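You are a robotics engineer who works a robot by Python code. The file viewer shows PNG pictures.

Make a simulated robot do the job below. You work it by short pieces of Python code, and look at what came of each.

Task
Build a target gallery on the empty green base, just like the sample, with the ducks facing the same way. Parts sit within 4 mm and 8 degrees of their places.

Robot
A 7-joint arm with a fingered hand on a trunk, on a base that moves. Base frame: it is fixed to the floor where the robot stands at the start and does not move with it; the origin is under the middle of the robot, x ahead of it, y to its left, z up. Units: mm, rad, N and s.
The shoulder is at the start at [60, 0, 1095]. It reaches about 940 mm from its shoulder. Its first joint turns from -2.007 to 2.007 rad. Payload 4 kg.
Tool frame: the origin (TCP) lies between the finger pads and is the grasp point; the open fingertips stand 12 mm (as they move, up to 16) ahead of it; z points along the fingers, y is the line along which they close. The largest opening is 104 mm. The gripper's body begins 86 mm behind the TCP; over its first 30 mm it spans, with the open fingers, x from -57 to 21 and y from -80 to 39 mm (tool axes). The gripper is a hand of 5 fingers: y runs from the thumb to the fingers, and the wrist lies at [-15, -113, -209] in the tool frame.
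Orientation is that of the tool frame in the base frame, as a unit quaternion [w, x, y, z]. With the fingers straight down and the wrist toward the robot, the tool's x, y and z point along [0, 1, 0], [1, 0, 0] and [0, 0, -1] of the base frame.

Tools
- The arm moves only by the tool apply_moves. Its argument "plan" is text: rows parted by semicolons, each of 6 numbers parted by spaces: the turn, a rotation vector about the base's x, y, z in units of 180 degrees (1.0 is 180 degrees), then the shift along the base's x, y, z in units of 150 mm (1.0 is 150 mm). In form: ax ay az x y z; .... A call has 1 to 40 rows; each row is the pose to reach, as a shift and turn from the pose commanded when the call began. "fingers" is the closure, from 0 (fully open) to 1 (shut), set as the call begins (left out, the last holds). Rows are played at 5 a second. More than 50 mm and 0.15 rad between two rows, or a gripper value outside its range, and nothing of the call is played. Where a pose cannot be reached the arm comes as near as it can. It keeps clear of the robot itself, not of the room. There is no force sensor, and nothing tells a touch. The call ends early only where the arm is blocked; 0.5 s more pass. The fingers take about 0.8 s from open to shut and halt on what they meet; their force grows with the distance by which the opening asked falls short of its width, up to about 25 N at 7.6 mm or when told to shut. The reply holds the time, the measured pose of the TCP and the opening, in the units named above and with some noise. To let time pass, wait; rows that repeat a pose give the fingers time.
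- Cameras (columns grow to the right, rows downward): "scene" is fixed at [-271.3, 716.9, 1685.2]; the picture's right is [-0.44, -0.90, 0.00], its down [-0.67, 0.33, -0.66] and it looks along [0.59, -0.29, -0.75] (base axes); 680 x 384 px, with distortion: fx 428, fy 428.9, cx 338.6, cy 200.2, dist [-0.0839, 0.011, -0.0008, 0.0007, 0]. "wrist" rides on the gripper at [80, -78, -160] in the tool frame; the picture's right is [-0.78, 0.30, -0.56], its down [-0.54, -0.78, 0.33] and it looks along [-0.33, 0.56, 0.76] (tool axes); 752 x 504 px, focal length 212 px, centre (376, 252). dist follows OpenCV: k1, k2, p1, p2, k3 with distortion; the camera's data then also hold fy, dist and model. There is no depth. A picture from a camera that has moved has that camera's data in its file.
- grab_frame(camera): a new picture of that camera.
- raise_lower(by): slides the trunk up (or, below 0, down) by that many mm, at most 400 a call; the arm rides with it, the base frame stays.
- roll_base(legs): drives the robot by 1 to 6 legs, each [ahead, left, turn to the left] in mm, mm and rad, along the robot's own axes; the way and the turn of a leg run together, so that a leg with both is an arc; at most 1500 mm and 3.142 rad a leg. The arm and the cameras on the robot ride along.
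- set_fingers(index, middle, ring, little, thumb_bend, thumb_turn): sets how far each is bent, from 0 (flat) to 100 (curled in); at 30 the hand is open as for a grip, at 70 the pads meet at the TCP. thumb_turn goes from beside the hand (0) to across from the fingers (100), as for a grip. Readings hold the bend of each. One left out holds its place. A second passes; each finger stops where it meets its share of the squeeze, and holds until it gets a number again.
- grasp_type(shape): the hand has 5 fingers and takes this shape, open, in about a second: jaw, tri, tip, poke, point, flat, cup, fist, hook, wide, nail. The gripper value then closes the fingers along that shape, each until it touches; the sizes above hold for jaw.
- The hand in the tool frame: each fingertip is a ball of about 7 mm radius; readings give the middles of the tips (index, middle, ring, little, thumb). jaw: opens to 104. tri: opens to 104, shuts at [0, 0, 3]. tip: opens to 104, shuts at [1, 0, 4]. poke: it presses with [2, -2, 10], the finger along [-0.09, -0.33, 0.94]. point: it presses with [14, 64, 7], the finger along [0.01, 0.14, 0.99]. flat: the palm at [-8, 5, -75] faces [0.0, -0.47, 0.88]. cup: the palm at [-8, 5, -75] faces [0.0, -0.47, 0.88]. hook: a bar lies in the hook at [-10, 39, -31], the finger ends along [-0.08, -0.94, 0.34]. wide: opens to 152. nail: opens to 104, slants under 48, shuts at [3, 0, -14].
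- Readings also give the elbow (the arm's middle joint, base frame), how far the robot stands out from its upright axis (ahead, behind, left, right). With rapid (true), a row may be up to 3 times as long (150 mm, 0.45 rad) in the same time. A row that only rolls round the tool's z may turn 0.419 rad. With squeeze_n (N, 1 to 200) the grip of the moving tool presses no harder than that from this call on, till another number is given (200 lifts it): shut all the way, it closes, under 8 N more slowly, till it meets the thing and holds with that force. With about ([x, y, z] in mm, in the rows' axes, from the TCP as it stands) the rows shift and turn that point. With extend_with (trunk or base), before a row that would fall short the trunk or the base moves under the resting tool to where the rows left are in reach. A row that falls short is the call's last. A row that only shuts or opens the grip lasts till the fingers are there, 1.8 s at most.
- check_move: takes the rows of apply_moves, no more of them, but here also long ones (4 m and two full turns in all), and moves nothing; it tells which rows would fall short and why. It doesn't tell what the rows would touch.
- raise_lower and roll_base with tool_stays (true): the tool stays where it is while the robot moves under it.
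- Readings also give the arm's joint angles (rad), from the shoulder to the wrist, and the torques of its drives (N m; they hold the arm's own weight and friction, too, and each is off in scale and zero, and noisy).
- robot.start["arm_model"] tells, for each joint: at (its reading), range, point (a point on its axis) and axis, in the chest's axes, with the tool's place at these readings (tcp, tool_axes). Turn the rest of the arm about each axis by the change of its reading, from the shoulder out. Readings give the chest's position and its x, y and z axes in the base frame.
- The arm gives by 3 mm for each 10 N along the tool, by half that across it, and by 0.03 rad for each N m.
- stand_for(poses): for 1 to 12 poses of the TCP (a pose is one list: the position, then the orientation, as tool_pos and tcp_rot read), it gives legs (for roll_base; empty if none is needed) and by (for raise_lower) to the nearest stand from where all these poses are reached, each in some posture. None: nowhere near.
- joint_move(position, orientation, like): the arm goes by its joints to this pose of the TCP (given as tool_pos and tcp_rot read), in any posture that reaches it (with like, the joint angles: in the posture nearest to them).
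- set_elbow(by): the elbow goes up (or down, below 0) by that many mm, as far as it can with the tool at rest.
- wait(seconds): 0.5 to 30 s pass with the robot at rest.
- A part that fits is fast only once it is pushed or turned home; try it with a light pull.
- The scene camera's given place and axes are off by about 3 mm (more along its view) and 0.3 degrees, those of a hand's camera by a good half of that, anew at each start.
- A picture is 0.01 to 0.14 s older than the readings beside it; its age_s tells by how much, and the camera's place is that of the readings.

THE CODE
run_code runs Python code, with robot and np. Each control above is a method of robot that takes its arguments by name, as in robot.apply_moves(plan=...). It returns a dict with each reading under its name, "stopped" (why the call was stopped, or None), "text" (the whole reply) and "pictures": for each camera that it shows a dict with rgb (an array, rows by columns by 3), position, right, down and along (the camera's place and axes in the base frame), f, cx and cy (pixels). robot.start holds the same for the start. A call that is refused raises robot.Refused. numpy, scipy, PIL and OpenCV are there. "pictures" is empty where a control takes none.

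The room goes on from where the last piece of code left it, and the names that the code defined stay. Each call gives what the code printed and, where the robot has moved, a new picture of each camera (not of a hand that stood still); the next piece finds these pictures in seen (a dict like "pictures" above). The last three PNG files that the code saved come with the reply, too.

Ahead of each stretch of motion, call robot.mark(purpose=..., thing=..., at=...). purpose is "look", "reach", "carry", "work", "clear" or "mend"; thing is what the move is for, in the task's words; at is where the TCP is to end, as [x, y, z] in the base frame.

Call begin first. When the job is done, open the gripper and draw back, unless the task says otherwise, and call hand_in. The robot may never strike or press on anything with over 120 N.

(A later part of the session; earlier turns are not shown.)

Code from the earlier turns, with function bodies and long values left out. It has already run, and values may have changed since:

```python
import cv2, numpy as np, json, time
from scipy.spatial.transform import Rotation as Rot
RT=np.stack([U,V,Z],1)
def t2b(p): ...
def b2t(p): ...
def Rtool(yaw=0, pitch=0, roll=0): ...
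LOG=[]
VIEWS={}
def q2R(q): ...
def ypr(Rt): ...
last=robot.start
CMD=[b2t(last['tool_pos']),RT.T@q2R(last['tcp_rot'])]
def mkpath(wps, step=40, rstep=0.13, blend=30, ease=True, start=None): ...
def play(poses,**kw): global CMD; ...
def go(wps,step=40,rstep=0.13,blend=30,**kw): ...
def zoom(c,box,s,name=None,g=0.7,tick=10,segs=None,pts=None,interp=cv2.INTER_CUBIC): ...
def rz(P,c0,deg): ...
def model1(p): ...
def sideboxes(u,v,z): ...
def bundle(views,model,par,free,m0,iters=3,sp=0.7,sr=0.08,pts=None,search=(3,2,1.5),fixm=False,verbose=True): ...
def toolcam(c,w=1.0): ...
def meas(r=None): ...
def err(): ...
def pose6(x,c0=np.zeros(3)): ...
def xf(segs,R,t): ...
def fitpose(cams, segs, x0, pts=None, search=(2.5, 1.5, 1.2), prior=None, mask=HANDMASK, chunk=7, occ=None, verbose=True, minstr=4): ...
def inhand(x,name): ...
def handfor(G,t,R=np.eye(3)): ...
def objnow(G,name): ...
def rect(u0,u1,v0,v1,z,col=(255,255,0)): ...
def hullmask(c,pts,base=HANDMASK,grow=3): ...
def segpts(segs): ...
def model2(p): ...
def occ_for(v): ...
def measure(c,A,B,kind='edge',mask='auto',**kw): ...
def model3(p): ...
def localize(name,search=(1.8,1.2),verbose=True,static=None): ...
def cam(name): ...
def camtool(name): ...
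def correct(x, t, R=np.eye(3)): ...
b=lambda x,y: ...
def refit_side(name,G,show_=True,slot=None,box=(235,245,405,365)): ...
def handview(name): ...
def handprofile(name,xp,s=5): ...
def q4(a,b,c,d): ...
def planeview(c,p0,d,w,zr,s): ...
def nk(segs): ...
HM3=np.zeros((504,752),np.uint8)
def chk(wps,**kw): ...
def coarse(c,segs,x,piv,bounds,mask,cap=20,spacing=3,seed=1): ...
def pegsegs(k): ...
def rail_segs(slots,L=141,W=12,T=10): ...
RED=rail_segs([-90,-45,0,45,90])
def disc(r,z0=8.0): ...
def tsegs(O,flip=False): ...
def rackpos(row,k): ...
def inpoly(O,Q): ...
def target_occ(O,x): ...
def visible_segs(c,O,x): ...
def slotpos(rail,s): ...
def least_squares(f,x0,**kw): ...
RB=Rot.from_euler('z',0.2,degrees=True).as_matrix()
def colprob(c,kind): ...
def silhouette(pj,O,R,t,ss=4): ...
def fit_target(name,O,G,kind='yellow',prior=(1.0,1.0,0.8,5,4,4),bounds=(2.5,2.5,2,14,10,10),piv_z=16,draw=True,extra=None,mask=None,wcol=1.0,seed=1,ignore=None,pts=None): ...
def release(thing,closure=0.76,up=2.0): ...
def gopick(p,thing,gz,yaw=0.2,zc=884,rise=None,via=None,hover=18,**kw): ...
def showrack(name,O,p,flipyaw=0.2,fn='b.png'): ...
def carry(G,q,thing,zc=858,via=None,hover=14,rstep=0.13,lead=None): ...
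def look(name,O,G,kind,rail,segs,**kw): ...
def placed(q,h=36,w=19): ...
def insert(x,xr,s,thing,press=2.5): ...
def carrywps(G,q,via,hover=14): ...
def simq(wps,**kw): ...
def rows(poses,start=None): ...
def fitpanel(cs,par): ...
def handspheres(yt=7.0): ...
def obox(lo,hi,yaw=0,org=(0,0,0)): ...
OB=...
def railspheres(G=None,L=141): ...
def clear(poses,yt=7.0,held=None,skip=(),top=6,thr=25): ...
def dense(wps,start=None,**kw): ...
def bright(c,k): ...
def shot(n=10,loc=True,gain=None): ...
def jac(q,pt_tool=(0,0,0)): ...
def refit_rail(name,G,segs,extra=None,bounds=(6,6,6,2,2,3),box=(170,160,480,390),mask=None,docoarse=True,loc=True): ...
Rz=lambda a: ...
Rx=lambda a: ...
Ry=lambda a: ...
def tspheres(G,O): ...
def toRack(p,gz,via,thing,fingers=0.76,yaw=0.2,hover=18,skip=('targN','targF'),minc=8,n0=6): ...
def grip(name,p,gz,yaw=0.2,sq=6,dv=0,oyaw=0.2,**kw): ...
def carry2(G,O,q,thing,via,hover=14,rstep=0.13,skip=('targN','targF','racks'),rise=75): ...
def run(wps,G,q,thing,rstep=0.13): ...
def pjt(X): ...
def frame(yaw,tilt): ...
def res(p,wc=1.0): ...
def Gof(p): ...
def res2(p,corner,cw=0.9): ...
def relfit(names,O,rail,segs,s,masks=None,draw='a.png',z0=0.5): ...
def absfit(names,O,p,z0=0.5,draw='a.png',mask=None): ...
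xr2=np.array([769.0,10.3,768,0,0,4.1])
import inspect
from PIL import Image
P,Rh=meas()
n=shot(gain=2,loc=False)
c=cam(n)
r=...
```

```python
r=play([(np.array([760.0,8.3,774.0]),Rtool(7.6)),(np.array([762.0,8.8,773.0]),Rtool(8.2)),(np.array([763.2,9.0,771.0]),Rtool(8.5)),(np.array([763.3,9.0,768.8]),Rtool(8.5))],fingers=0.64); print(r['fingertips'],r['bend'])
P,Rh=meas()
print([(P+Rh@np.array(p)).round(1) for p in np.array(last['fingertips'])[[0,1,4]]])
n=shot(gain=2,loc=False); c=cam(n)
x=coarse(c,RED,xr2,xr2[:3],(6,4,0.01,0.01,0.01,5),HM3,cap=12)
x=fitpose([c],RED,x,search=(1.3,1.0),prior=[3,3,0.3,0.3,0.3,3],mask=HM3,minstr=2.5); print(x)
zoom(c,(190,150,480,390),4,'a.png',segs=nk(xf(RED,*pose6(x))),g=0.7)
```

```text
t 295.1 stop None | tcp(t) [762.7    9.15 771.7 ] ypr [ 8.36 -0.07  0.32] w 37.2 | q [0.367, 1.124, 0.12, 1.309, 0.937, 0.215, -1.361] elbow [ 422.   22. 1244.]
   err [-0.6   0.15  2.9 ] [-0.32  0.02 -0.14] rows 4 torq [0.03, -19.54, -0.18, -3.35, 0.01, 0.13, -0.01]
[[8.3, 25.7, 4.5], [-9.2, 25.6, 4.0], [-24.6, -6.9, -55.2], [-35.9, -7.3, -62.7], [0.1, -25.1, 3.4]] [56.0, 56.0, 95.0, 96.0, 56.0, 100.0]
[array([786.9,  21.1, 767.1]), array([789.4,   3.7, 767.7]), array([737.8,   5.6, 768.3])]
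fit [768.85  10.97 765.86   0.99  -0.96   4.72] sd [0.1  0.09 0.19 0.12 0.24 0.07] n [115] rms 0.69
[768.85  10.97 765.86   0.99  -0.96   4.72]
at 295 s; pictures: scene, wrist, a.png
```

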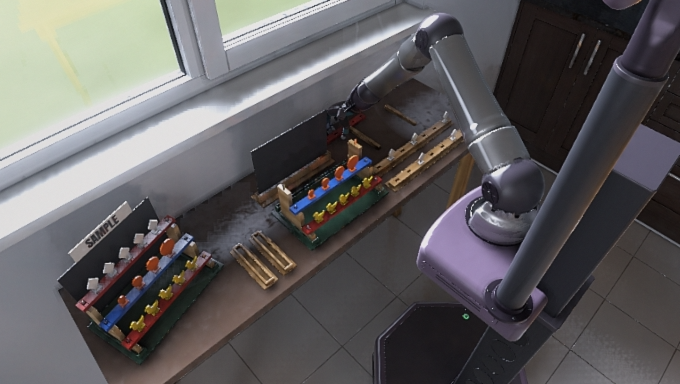

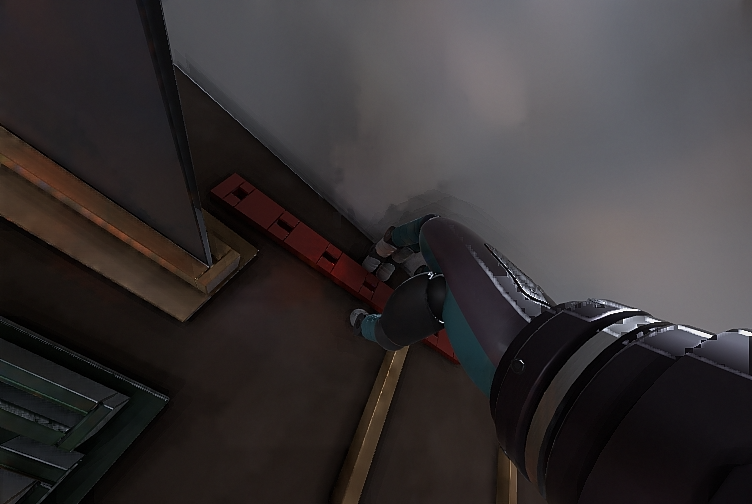

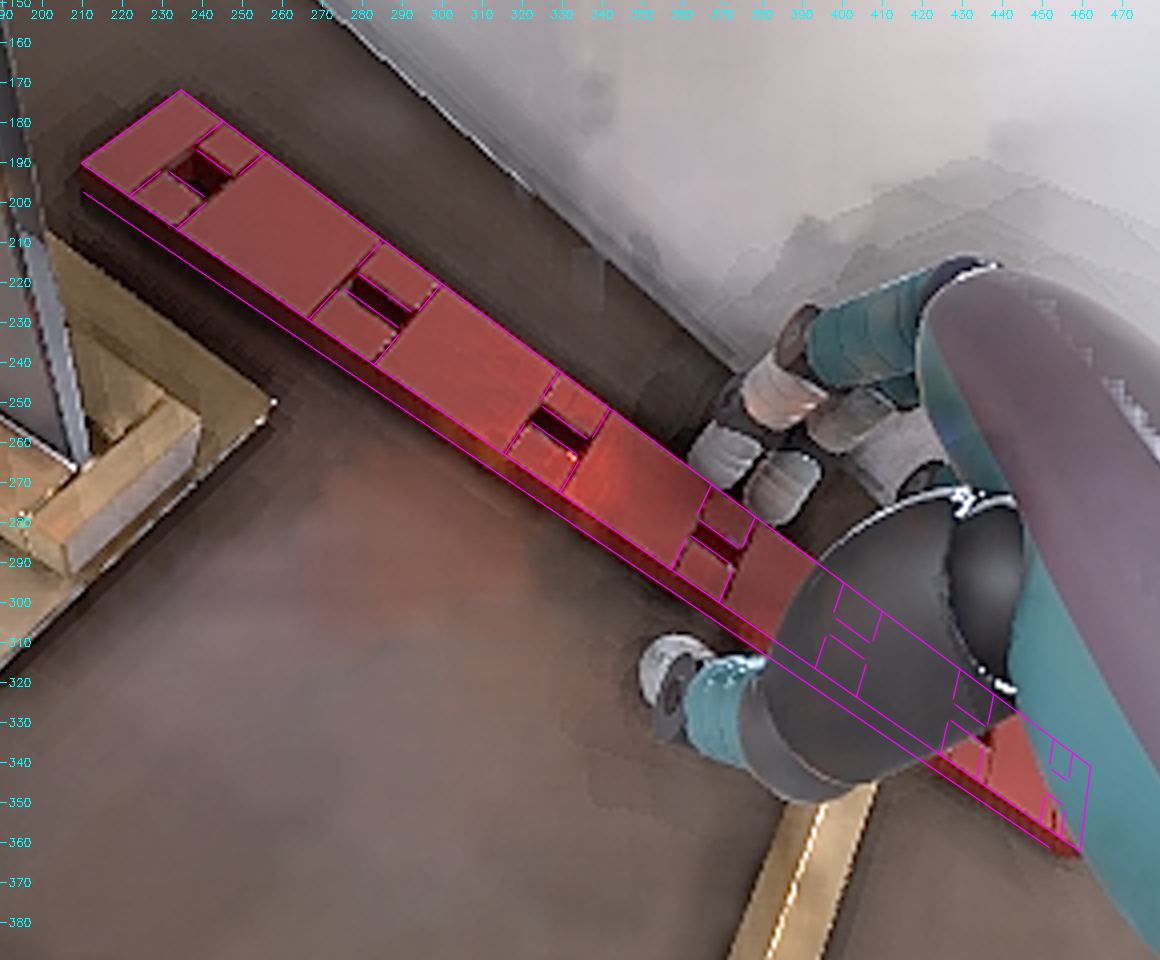

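```python
r=play([(CMD[0],CMD[1])],fingers=1.0,squeeze_n=10); print(r['fingertips'],r['bend'])
P,Rh=meas()
print([(P+Rh@np.array(p)).round(1) for p in np.array(last['fingertips'])[[0,1,4]]])
n=shot(gain=2,loc=False); c=cam(n)
x0=x.copy(); x0[2]=767; x0[3:5]=0; x0[0]-=2; x0[5]+=2
x=coarse(c,RED,x0,x0[:3],(6,4,0.01,0.01,0.01,5),HM3,cap=12)
x=fitpose([c],RED,x,search=(1.3,1.0),prior=[3,3,0.5,0.5,0.5,3],mask=HM3,minstr=2.5); print(x)
zoom(c,(170,150,480,390),4,'a.png',segs=nk(xf(RED,*pose6(x))),g=0.7)
```

```text
t 296.0 stop None | tcp(t) [761.05   8.18 771.5 ] ypr [ 8.36 -0.23  0.28] w 31.2 | q [0.363, 1.122, 0.115, 1.309, 0.937, 0.218, -1.358] elbow [ 426.   21. 1247.]
   err [-2.25 -0.82  2.7 ] [-0.31  0.19 -0.14] rows 1 torq [-0.12, -19.4, -0.02, -4.1, -0.08, -0.18, -0.02]
[[8.6, 24.8, 4.8], [-9.2, 24.3, 4.4], [-24.6, -6.9, -55.2], [-35.9, -7.3, -62.7], [0.4, -23.3, 3.2]] [56.0, 57.0, 95.0, 96.0, 59.0, 100.0]
[array([784.3,  20.3, 766.6]), array([786.4,   2.6, 767. ]), array([737.9,   5.2, 768.4])]
fit [766.28  10.5  767.38   2.87   1.44   6.62] sd [0.13 0.12 0.23 0.15 0.33 0.08] n [98] rms 0.98
[766.28  10.5  767.38   2.87   1.44   6.62]
at 296 s; pictures: scene, wrist, a.png
```

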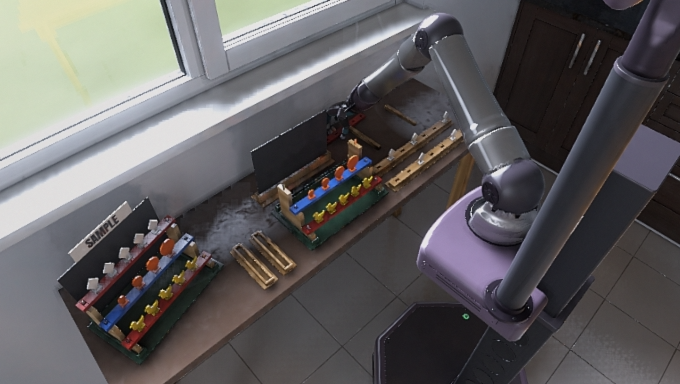

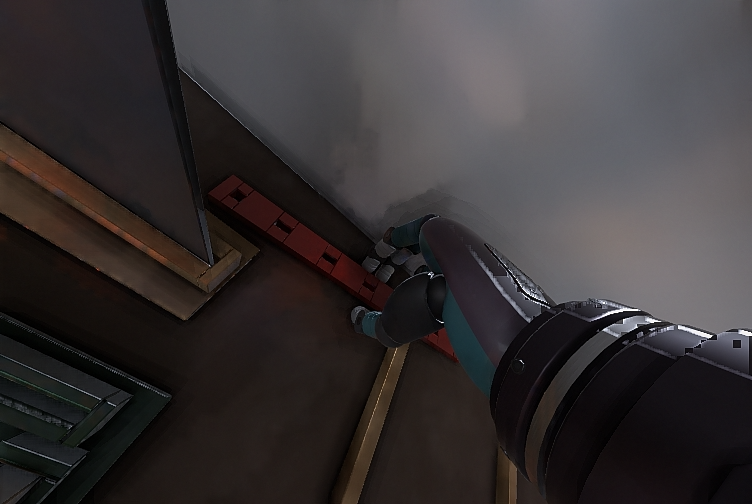

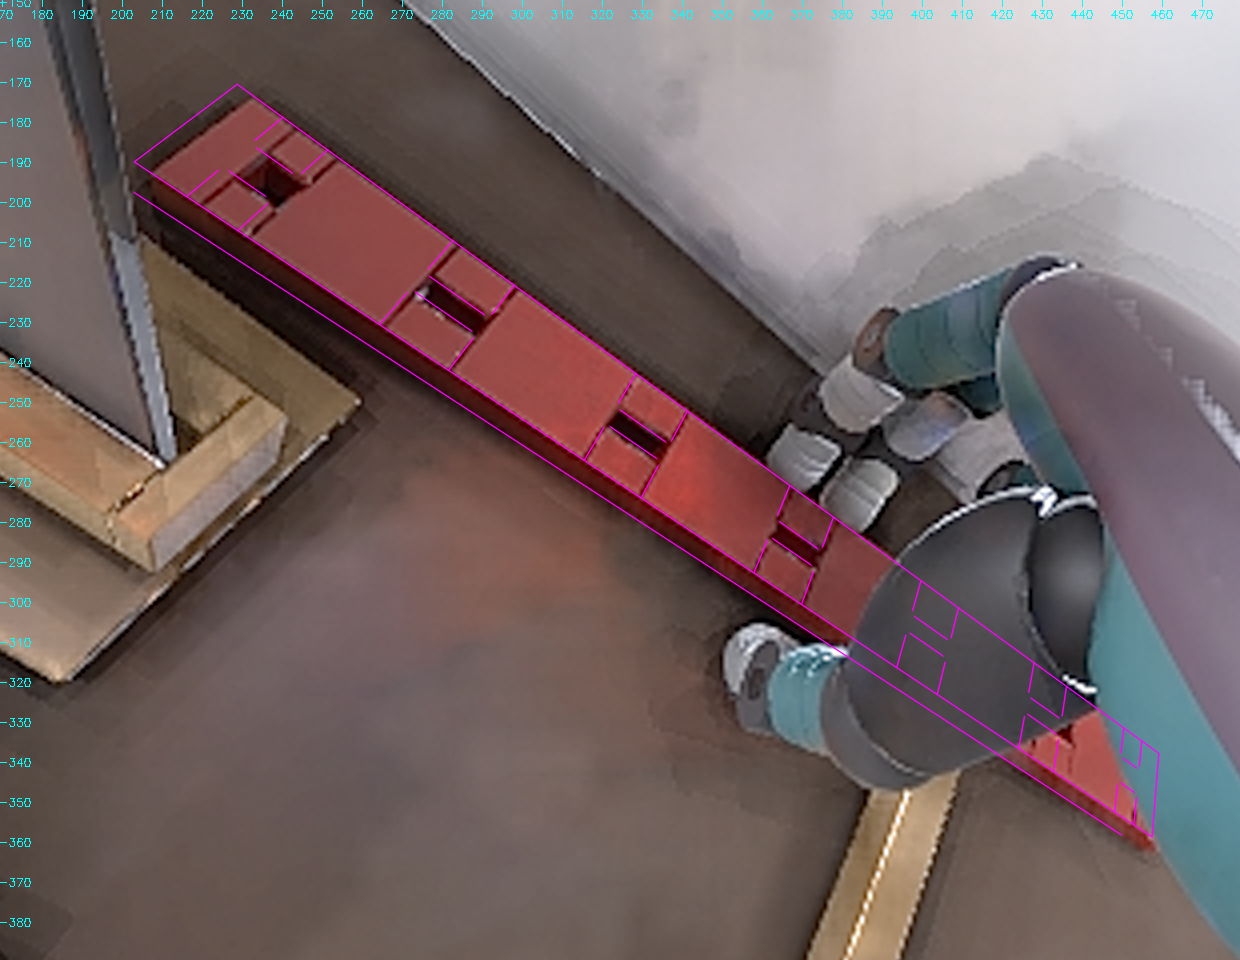

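```python
R_=Rtool(7.8)
r=play([(np.array([763.6,9.3,770.6]),R_),(np.array([763.8,9.5,771.6]),R_),(np.array([763.8,9.5,771.6]),R_)],fingers=1.0); print(r['fingertips'],r['bend'])
P,Rh=meas()
print([(P+Rh@np.array(p)).round(1) for p in np.array(last['fingertips'])[[0,1,4]]])
n=shot(gain=2,loc=False); c=cam(n)
x0=np.array([767,10.5,766.5,0.7,0,5.8])
x=fitpose([c],RED,x0,search=(2.5,1.3,1.0),prior=[3,3,0.5,0.5,0.5,3],mask=HM3,minstr=2.5); print(x)
zoom(c,(170,150,480,390),4,'a.png',segs=nk(xf(RED,*pose6(x))),g=0.7)
```

```text
t 297.2 stop None | tcp(t) [763.04   8.21 771.7 ] ypr [ 7.85 -0.06 -0.1 ] w 23.2 | q [0.368, 1.121, 0.122, 1.312, 0.941, 0.215, -1.356] elbow [ 423.   18. 1247.]
   err [-0.76 -1.29  0.1 ] [0.09 0.07 0.05] rows 3 torq [1.06, -23.65, 0.92, -5.65, 0.24, -0.34, -0.04]
[[7.2, 23.2, 3.5], [-9.1, 21.3, 3.7], [-24.6, -6.4, -58.0], [-36.2, -8.2, -64.4], [0.0, -12.3, 3.0]] [58.0, 59.0, 97.0, 98.0, 66.0, 100.0]
[array([785. ,  18.5, 768.2]), array([785.4,   2.1, 768. ]), array([750.9,   6.5, 768.7])]
fit [768.21   9.71 766.29   0.65  -0.33   5.36] sd [0.16 0.09 0.32 0.19 0.3  0.09] n [113] rms 0.67
[768.21   9.71 766.29   0.65  -0.33   5.36]
at 297 s; pictures: scene, wrist, a.png
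```

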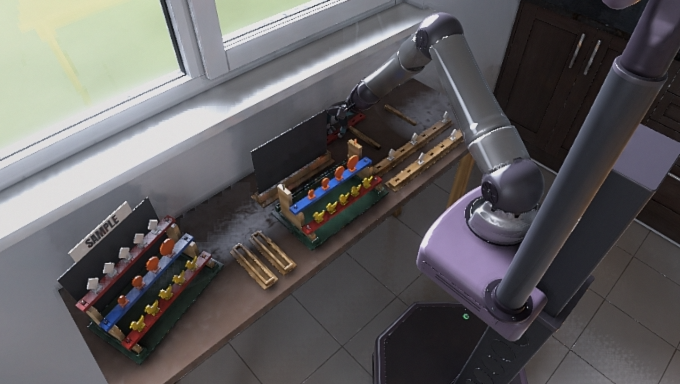

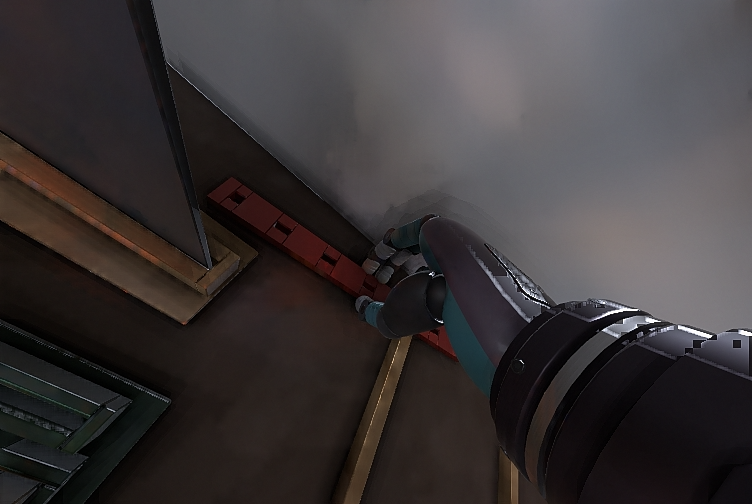

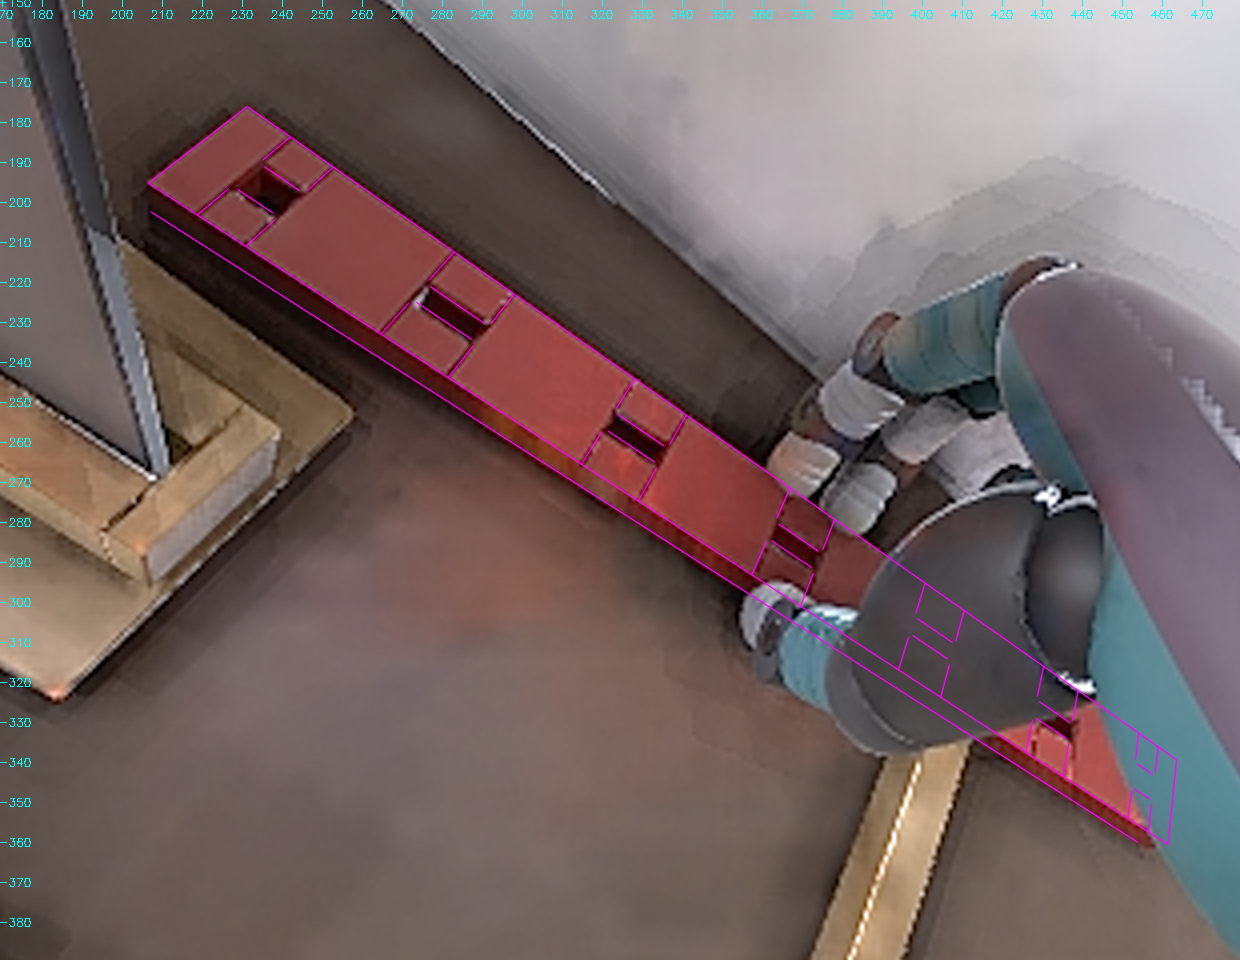

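```python
xr2b=x.copy(); G=inhand(np.r_[x[:2],767.2,0,0,x[5]],n); print(G[1], np.degrees(Rot.from_matrix(G[0]@np.array([[0,1,0],[1,0,0],[0,0,-1.]])).as_rotvec()))
robot.mark(purpose='carry',thing='second red rail',at=t2b(np.array([585.5,225.4,900.])).tolist())
P0=CMD[0].copy()
r=play([(P0+[-dz*0.08,0,dz],CMD[1]) for dz in (1.5,3,5,8,13,19,26)]); print(r['fingertips'],r['bend'])
n=shot(gain=2,loc=False)
x,G=refit_rail(n,G,RED,loc=False,box=(170,140,480,390))
```

```text
[0.9  5.41 4.72] [-0.06 -0.08  2.48]
t 299.3 stop None | tcp(t) [759.48   8.87 799.9 ] ypr [ 7.85 -0.06 -0.1 ] w 21.9 | q [0.346, 1.049, 0.084, 1.351, 0.927, 0.248, -1.306] elbow [ 416.   31. 1268.]
   err [-2.24 -0.63  2.3 ] [0.09 0.07 0.05] rows 7 torq [0.12, -24.45, 0.18, -6.49, 0.13, -0.17, 0.05]
[[9.1, 23.4, 4.1], [-8.0, 21.9, 4.5], [-25.6, -5.7, -65.4], [-36.6, -6.1, -70.6], [0.0, -12.3, 3.0]] [58.0, 59.0, 100.0, 100.0, 66.0, 100.0]
fit [764.04  10.45 795.61  -0.26   0.89   5.9 ] sd [0.13 0.09 0.26 0.16 0.36 0.08] n [111] rms 0.54
change in hand [-0.31  0.87  0.53] [-0.63  0.16  0.15] holes (top) [750.88 137.77 795.13] [ 777.21 -116.87  796.09] cross tilt -0.9
tips on rail [[18.3, 8.6, 0.8], [17.4, -8.6, 0.3], [-17.1, -1.7, 1.3]]
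at 299 s; pictures: scene, wrist, a.png
```

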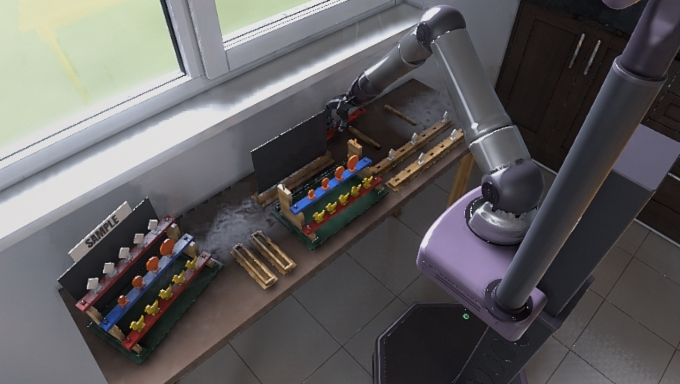

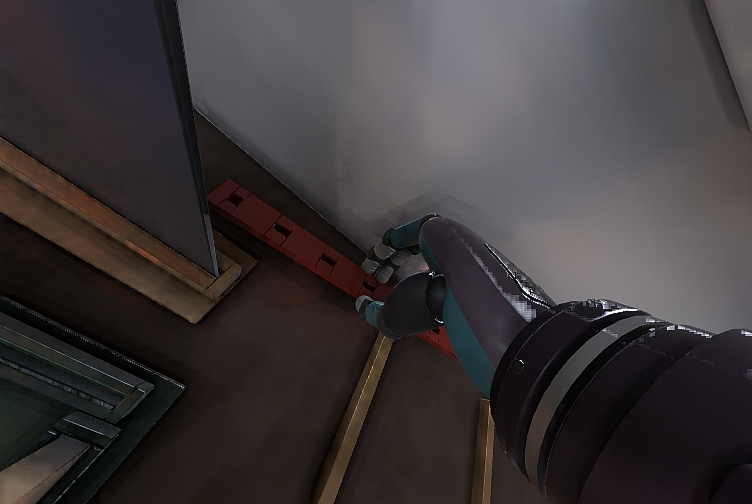

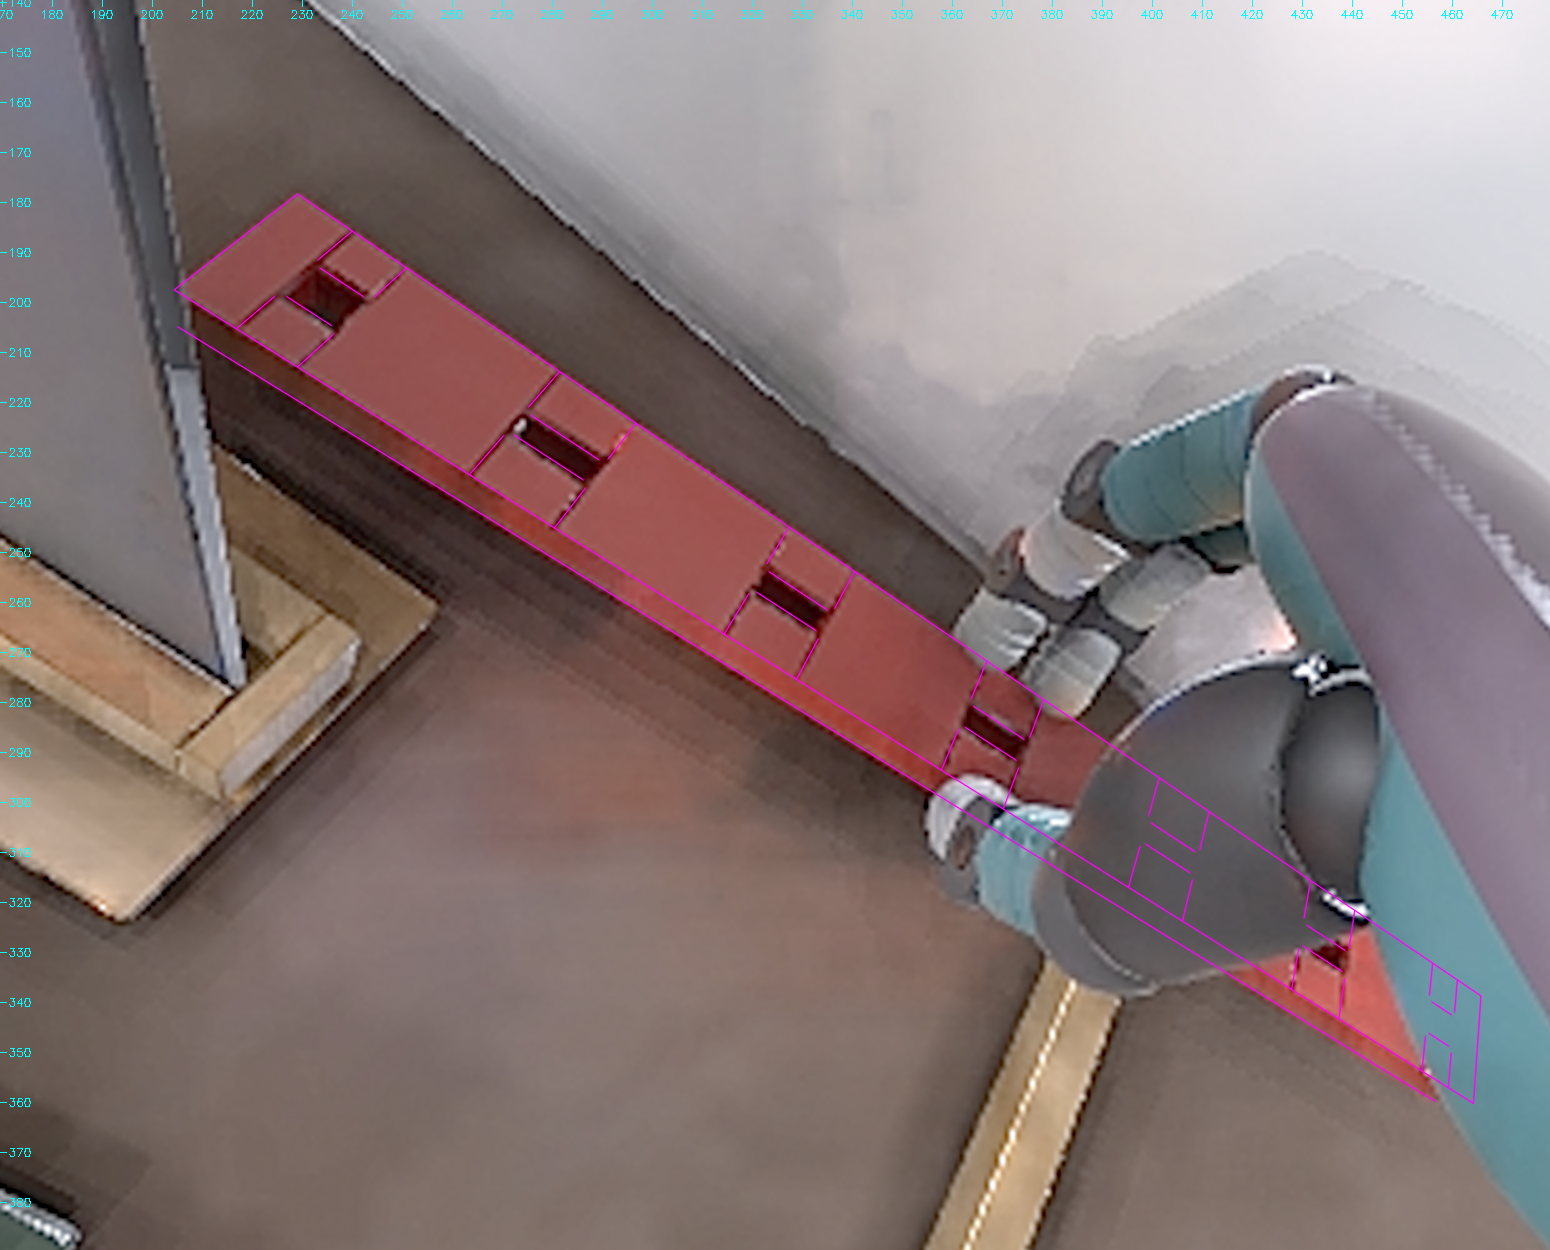

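```python
for i in list(range(24,34))+list(range(76,86))+list(range(90,97)):
    r=LOG[i]; p=b2t(r['tool_pos']); ft=np.array(r['fingertips'])
    print(i,r['t'],p.round(1),np.round(ypr(RT.T@q2R(r['tcp_rot'])),1),'w',r['grip_width'],ft[[0,1,4]].round(1).tolist(),r['bend'])
for k,v in OB.items(): print(k,(v[0]-v[2]).round(0),(v[0]+v[2]).round(0))
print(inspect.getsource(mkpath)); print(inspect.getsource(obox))
```

```text
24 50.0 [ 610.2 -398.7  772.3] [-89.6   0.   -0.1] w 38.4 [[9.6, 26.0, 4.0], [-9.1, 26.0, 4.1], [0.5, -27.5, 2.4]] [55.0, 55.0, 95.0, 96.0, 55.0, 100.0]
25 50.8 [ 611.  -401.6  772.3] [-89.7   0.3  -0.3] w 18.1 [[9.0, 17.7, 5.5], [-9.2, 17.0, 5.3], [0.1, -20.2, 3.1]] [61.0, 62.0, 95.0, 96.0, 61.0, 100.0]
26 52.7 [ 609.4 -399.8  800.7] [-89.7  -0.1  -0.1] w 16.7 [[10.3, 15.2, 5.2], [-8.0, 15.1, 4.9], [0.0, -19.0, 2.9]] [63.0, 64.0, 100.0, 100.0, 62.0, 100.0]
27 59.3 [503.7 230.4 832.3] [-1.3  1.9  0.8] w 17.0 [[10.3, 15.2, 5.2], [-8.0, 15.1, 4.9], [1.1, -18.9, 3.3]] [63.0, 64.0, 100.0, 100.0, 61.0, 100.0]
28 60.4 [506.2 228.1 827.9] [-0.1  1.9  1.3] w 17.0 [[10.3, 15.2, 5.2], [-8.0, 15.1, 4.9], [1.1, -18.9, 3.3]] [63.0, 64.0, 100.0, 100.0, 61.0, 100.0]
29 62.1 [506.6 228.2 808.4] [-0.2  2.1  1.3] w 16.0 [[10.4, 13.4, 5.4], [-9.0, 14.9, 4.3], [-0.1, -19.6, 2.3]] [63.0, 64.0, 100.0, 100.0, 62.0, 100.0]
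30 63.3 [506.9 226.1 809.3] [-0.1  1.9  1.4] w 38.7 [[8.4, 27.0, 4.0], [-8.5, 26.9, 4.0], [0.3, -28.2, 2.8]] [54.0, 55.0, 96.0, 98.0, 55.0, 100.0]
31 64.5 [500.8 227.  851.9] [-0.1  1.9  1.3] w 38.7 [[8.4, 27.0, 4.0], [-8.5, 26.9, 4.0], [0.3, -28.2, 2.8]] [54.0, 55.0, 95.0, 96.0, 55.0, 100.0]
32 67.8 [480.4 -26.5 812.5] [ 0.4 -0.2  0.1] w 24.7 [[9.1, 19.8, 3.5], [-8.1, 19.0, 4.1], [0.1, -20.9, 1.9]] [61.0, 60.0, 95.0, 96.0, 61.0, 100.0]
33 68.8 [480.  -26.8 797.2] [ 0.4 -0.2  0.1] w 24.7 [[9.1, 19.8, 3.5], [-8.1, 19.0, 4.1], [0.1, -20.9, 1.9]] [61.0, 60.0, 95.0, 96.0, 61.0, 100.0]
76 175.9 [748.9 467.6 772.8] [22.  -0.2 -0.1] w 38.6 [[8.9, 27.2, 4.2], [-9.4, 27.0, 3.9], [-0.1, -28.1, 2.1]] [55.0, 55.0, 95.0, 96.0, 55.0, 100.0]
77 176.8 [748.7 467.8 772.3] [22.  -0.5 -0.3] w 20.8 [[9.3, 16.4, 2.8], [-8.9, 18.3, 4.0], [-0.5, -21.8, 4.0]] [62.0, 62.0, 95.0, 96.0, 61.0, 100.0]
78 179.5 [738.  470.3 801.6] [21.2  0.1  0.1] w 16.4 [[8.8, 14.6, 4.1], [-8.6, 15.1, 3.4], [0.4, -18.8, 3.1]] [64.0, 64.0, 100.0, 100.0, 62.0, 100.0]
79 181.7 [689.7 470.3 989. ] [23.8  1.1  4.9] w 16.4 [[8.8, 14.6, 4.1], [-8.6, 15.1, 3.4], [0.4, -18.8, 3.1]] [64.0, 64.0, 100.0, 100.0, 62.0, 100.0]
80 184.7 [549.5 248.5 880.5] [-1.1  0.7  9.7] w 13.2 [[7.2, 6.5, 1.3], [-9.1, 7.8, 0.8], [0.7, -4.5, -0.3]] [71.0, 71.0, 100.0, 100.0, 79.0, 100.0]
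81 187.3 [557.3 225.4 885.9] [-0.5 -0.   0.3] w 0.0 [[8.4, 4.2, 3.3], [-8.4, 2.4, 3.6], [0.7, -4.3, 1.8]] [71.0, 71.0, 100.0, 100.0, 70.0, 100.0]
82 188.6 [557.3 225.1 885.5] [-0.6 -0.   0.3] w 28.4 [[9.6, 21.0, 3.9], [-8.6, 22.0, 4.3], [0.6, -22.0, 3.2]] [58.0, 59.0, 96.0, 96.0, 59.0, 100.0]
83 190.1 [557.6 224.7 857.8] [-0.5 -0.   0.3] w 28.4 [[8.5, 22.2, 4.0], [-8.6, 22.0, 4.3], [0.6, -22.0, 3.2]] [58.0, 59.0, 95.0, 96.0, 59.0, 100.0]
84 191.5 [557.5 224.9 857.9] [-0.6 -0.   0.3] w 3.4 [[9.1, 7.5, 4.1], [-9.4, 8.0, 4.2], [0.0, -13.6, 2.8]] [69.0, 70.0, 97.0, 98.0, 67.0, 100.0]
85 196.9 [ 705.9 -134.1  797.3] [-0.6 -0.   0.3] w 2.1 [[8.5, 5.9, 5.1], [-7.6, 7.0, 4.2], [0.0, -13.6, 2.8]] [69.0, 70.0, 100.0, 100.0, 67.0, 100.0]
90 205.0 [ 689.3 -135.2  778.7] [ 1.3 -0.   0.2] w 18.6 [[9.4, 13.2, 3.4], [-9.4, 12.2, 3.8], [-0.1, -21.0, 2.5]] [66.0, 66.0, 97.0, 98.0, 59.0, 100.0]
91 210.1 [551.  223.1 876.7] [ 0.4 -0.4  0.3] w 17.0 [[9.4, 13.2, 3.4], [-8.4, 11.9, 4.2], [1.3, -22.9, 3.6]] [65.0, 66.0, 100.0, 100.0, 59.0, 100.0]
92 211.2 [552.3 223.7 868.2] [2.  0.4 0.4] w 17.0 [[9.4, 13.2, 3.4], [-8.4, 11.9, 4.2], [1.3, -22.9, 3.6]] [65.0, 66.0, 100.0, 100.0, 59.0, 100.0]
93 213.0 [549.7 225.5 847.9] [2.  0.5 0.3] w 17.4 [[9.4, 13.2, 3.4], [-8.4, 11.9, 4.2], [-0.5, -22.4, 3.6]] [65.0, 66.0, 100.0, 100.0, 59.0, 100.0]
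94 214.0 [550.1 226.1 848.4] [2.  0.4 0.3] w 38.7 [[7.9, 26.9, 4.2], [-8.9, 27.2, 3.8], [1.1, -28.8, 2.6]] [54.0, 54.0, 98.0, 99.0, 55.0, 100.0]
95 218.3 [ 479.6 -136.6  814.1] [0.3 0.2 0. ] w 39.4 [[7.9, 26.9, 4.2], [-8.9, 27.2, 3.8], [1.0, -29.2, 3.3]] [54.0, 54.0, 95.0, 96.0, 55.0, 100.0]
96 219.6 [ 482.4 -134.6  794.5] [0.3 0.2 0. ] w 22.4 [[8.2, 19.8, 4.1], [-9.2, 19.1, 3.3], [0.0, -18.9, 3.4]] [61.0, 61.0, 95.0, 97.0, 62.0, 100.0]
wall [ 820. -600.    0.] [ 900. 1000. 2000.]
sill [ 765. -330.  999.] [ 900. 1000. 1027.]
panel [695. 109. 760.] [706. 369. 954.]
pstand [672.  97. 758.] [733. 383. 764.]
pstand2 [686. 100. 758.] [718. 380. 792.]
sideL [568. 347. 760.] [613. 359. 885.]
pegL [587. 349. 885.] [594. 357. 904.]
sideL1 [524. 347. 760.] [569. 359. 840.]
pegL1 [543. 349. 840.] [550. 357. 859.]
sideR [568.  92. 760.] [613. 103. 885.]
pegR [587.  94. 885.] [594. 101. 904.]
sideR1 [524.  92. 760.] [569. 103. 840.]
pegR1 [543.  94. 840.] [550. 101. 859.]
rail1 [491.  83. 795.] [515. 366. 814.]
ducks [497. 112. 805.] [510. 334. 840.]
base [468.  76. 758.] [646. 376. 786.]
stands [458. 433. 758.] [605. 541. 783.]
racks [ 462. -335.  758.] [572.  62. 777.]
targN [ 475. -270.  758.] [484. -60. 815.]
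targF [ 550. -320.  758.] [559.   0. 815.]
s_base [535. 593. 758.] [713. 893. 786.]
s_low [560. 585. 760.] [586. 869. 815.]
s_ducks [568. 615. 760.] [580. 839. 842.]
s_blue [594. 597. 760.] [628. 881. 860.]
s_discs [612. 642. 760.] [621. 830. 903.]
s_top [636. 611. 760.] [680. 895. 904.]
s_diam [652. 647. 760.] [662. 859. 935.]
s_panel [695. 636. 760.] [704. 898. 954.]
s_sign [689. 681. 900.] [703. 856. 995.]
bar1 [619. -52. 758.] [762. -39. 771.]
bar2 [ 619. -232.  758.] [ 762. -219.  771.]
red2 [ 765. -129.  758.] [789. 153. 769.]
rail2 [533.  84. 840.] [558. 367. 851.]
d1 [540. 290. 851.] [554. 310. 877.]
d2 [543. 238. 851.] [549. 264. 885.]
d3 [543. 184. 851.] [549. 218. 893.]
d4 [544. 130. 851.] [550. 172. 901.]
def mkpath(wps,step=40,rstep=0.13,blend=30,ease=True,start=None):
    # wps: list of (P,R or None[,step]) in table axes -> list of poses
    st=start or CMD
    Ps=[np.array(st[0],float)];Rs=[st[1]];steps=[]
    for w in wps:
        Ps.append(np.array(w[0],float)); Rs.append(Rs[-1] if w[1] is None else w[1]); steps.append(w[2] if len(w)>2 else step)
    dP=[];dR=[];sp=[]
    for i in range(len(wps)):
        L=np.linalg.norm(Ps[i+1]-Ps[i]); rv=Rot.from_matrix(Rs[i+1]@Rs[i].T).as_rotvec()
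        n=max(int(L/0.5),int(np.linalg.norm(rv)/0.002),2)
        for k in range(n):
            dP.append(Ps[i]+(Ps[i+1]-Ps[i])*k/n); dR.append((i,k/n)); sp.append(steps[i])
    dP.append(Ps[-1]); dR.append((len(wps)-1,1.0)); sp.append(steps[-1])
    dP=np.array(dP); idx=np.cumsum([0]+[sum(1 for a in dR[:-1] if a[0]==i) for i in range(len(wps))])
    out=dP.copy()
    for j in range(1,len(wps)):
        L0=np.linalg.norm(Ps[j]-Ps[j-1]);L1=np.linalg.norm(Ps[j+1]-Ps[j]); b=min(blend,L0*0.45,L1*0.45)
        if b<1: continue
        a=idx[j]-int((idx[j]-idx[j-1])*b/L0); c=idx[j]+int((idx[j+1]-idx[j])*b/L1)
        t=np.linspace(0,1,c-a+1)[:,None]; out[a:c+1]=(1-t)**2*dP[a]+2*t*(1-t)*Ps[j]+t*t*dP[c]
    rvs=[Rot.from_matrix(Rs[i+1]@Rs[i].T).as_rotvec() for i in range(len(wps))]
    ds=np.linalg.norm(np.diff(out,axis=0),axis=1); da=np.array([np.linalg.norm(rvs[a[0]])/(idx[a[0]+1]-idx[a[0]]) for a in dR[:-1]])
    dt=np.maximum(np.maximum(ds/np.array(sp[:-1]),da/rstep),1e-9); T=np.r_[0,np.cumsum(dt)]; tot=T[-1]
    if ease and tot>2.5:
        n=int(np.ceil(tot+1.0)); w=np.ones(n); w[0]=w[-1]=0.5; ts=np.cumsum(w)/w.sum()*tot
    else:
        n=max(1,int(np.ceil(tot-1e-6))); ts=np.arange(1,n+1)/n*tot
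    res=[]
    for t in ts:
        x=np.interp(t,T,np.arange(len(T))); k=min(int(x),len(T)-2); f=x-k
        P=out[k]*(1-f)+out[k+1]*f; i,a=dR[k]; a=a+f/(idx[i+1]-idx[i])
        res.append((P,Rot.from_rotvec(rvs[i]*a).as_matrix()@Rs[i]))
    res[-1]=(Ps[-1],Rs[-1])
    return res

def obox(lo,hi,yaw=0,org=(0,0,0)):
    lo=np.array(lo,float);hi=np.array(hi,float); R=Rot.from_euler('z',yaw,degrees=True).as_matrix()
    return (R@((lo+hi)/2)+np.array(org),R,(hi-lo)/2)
at 299 s; pictures: none, as the robot has not moved
```

```python
OB.pop('red2',None)
G0=G
tp=np.array([590.3,225.4,895.7])
Ph,Rh_=handfor(G,tp+[0,0,28],RB); print(Ph,ypr(Rh_))
w1=[(np.array([757,-66,812.]),Rtool(5),14),(np.array([700,-74,850.]),Rtool(3),18)]
w2=[(np.array([615,-68,948.]),Rh_,22),(np.array([Ph[0],Ph[1]-15,950.]),Rh_,26),(Ph,Rh_,12)]
clear(dense(w1+w2,blend=25),20,railspheres(G),top=10,thr=40)
print(chk(w1+w2,blend=25))
r=go(w1,blend=25); print(r['fingertips'],r['bend'])
n=shot(gain=2,loc=False)
x,G=refit_rail(n,G,RED,loc=False,box=(170,140,480,390))
```

```text
[585.47 224.05 928.2 ] [ 2.15  0.85 -0.28]
    pegL (8.4, 'held', [585, 224, 928])
    pegR (8.5, 'held', [585, 224, 928])
    wall (10.6, 'finger', [762, 7, 798])
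    bar1 (11.6, 'held', [762, 7, 798])
    panel (14.1, 'camera', [762, 7, 798])
    pstand (20.8, 'held', [762, 7, 798])
    pstand2 (21.5, 'held', [762, 7, 798])
    sideL (27.2, 'held', [585, 224, 928])
    sideR (27.2, 'held', [585, 224, 928])
    d3 (28.3, 'thumb', [585, 224, 928])
True
t 301.8 stop None | tcp(t) [696.43 -72.28 851.6 ] ypr [ 3.15 -0.32 -0.06] w 21.9 | q [0.527, 0.878, 0.087, 1.517, 0.948, 0.305, -1.391] elbow [ 365.   -6. 1322.]
   err [-3.57  1.72  1.6 ] [0.04 0.32 0.15] rows 10 torq [0.11, -22.54, 0.2, -6.09, 0.21, -0.08, 0.06]
[[9.1, 23.4, 4.1], [-8.0, 21.9, 4.5], [-25.6, -5.7, -65.4], [-36.6, -6.1, -70.6], [0.9, -11.7, 2.1]] [58.0, 59.0, 100.0, 100.0, 66.0, 100.0]
fit [701.47 -71.2  846.8   -0.41   1.49   1.27] sd [0.13 0.09 0.26 0.16 0.37 0.08] n [112] rms 0.53
change in hand [-0.17  0.34  0.06] [ 0.04 -0.02 -0.04] holes (top) [698.62  56.76 845.93] [ 704.32 -199.17  847.68] cross tilt -1.5
tips on rail [[18.3, 8.6, 1.0], [17.3, -8.6, 0.4], [-16.6, -0.8, 2.2]]
at 302 s; pictures: scene, wrist, a.png
```

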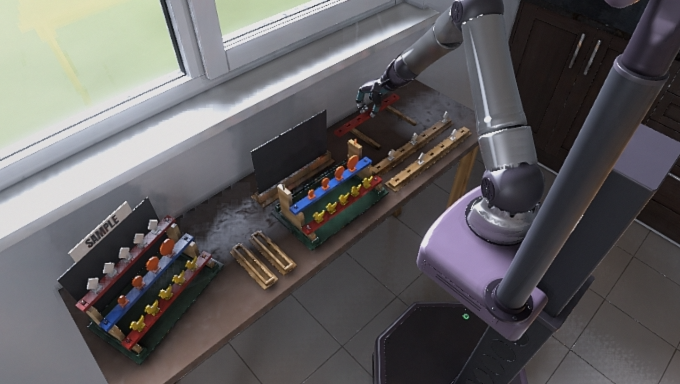

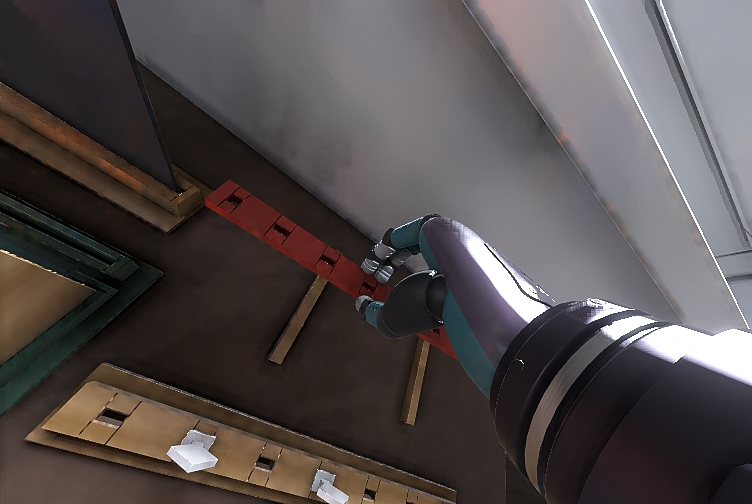

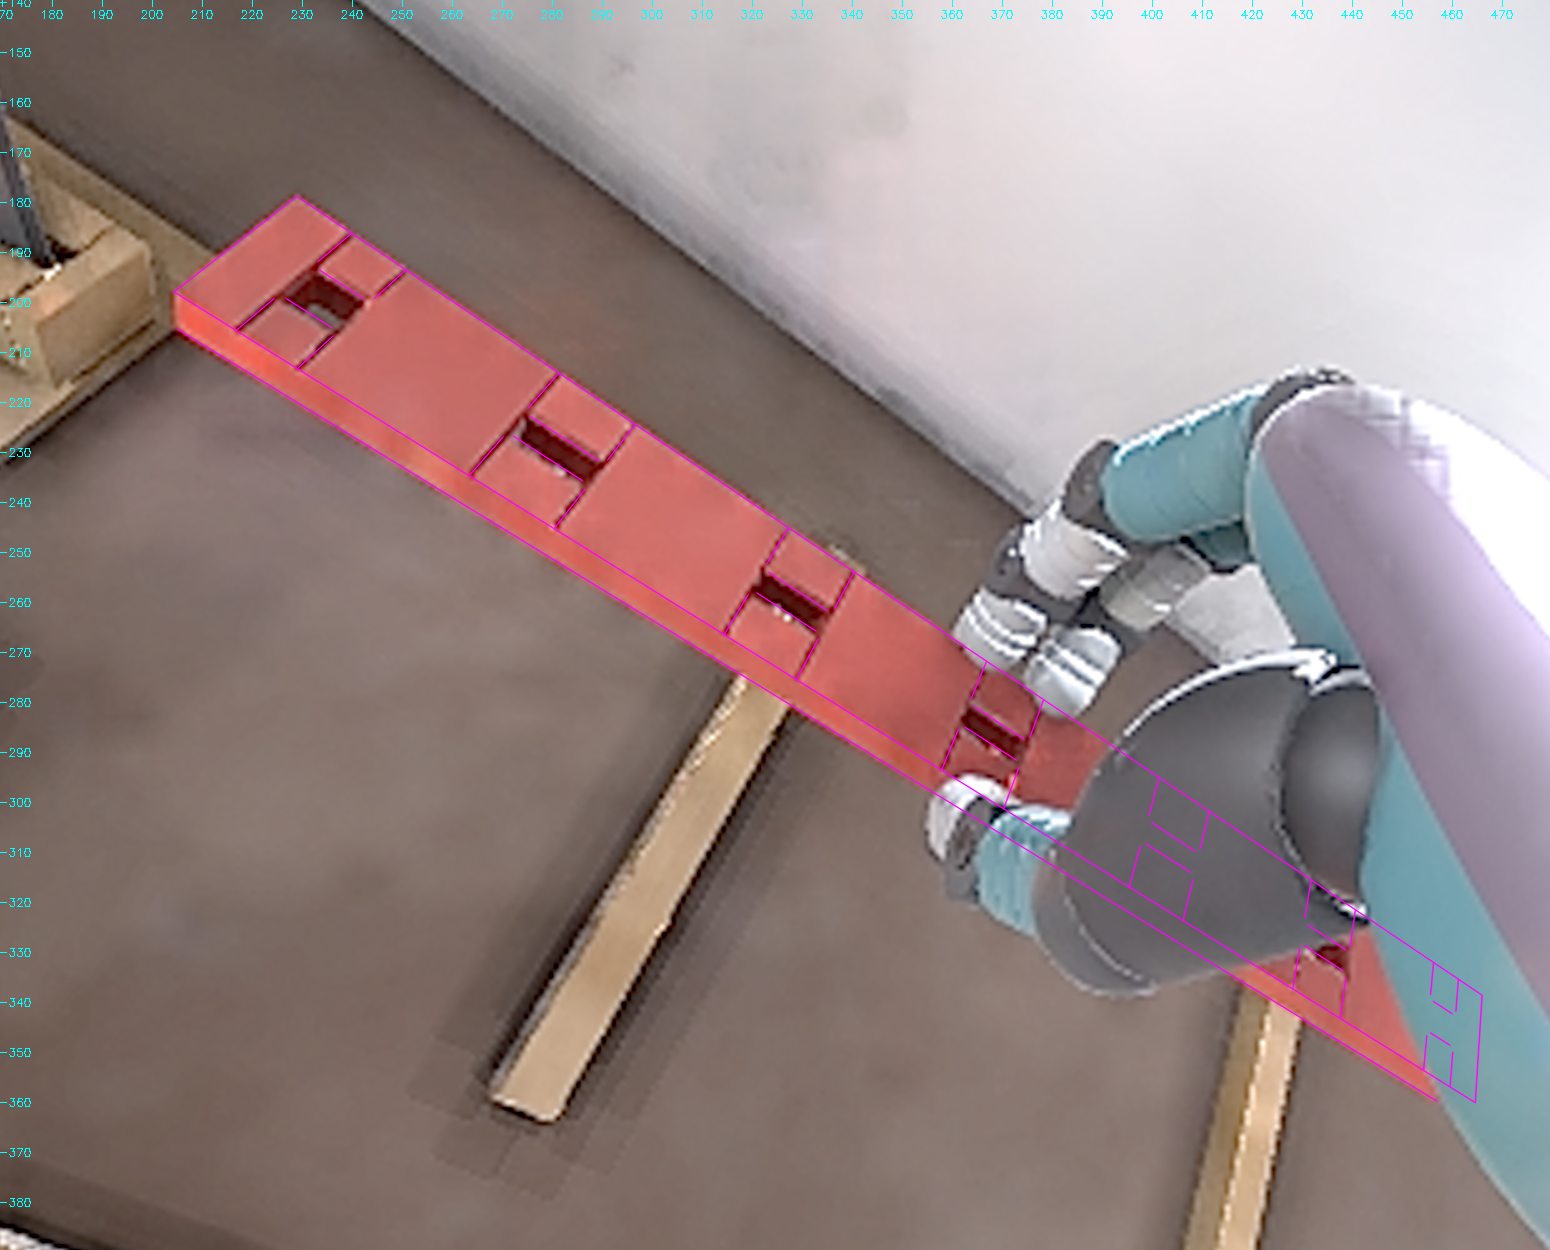

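```python
Ph,Rh_=handfor(G,tp+[0,0,28],RB); print(Ph,ypr(Rh_))
w2=[(np.array([615,-68,948.]),Rh_,22),(np.array([Ph[0]+1,Ph[1]-15,950.]),Rh_,26),(Ph+[1,0,0],Rh_,12)]
clear(dense(w2,blend=25),20,railspheres(G),top=10,thr=30)
if chk(w2,blend=25):
    r=go(w2,blend=25); print(r['fingertips'],r['bend'])
    n=shot(loc=False)
    x,G=refit_rail(n,G,RED,extra=pegsegs(0),loc=True,box=(170,140,480,390))
```

```text
[585.4  224.07 928.21] [ 2.09  1.2  -0.42]
    pegR (8.3, 'held', [586, 224, 928])
    pegL (8.4, 'held', [586, 224, 928])
    sideL (27.2, 'held', [586, 224, 928])
    sideR (27.2, 'held', [586, 224, 928])
    d3 (28.6, 'thumb', [586, 224, 928])
t 307.1 stop None | tcp(t) [585.35 225.12 928.6 ] ypr [ 2.32  1.   -0.57] w 22.8 | q [-0.393, 0.408, -0.222, 2.1, 0.853, -0.024, -0.668] elbow [ 257.  185. 1417.]
   err [-1.05  1.06  0.39] [0.14 0.2  0.23] rows 20 torq [0.9, -14.19, -1.08, -5.42, -0.12, -0.95, -0.01]
[[9.0, 21.8, 3.3], [-9.0, 21.0, 2.3], [-25.1, -4.2, -65.0], [-36.6, -6.1, -70.6], [0.0, -13.1, 4.1]] [59.0, 60.0, 100.0, 100.0, 65.0, 100.0]
loc w107 [ 0.57 -0.21 -0.11] [-0.04 -0.02 -0.12] 102
fit [589.4  225.59 924.24  -0.2   -2.9   -0.56] sd [0.1  0.09 0.17 0.13 0.37 0.06] n [114] rms 0.48
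change in hand [-0.32 -3.08 -0.89] [-1.07 -0.26  0.18] holes (top) [590.67 353.58 923.82] [588.13  97.6  924.67] cross tilt 2.9
tips on rail [[17.7, 8.9, 0.7], [17.8, -9.1, 1.4], [-16.8, -1.7, 0.9]]
at 307 s; pictures: scene, wrist, a.png
```

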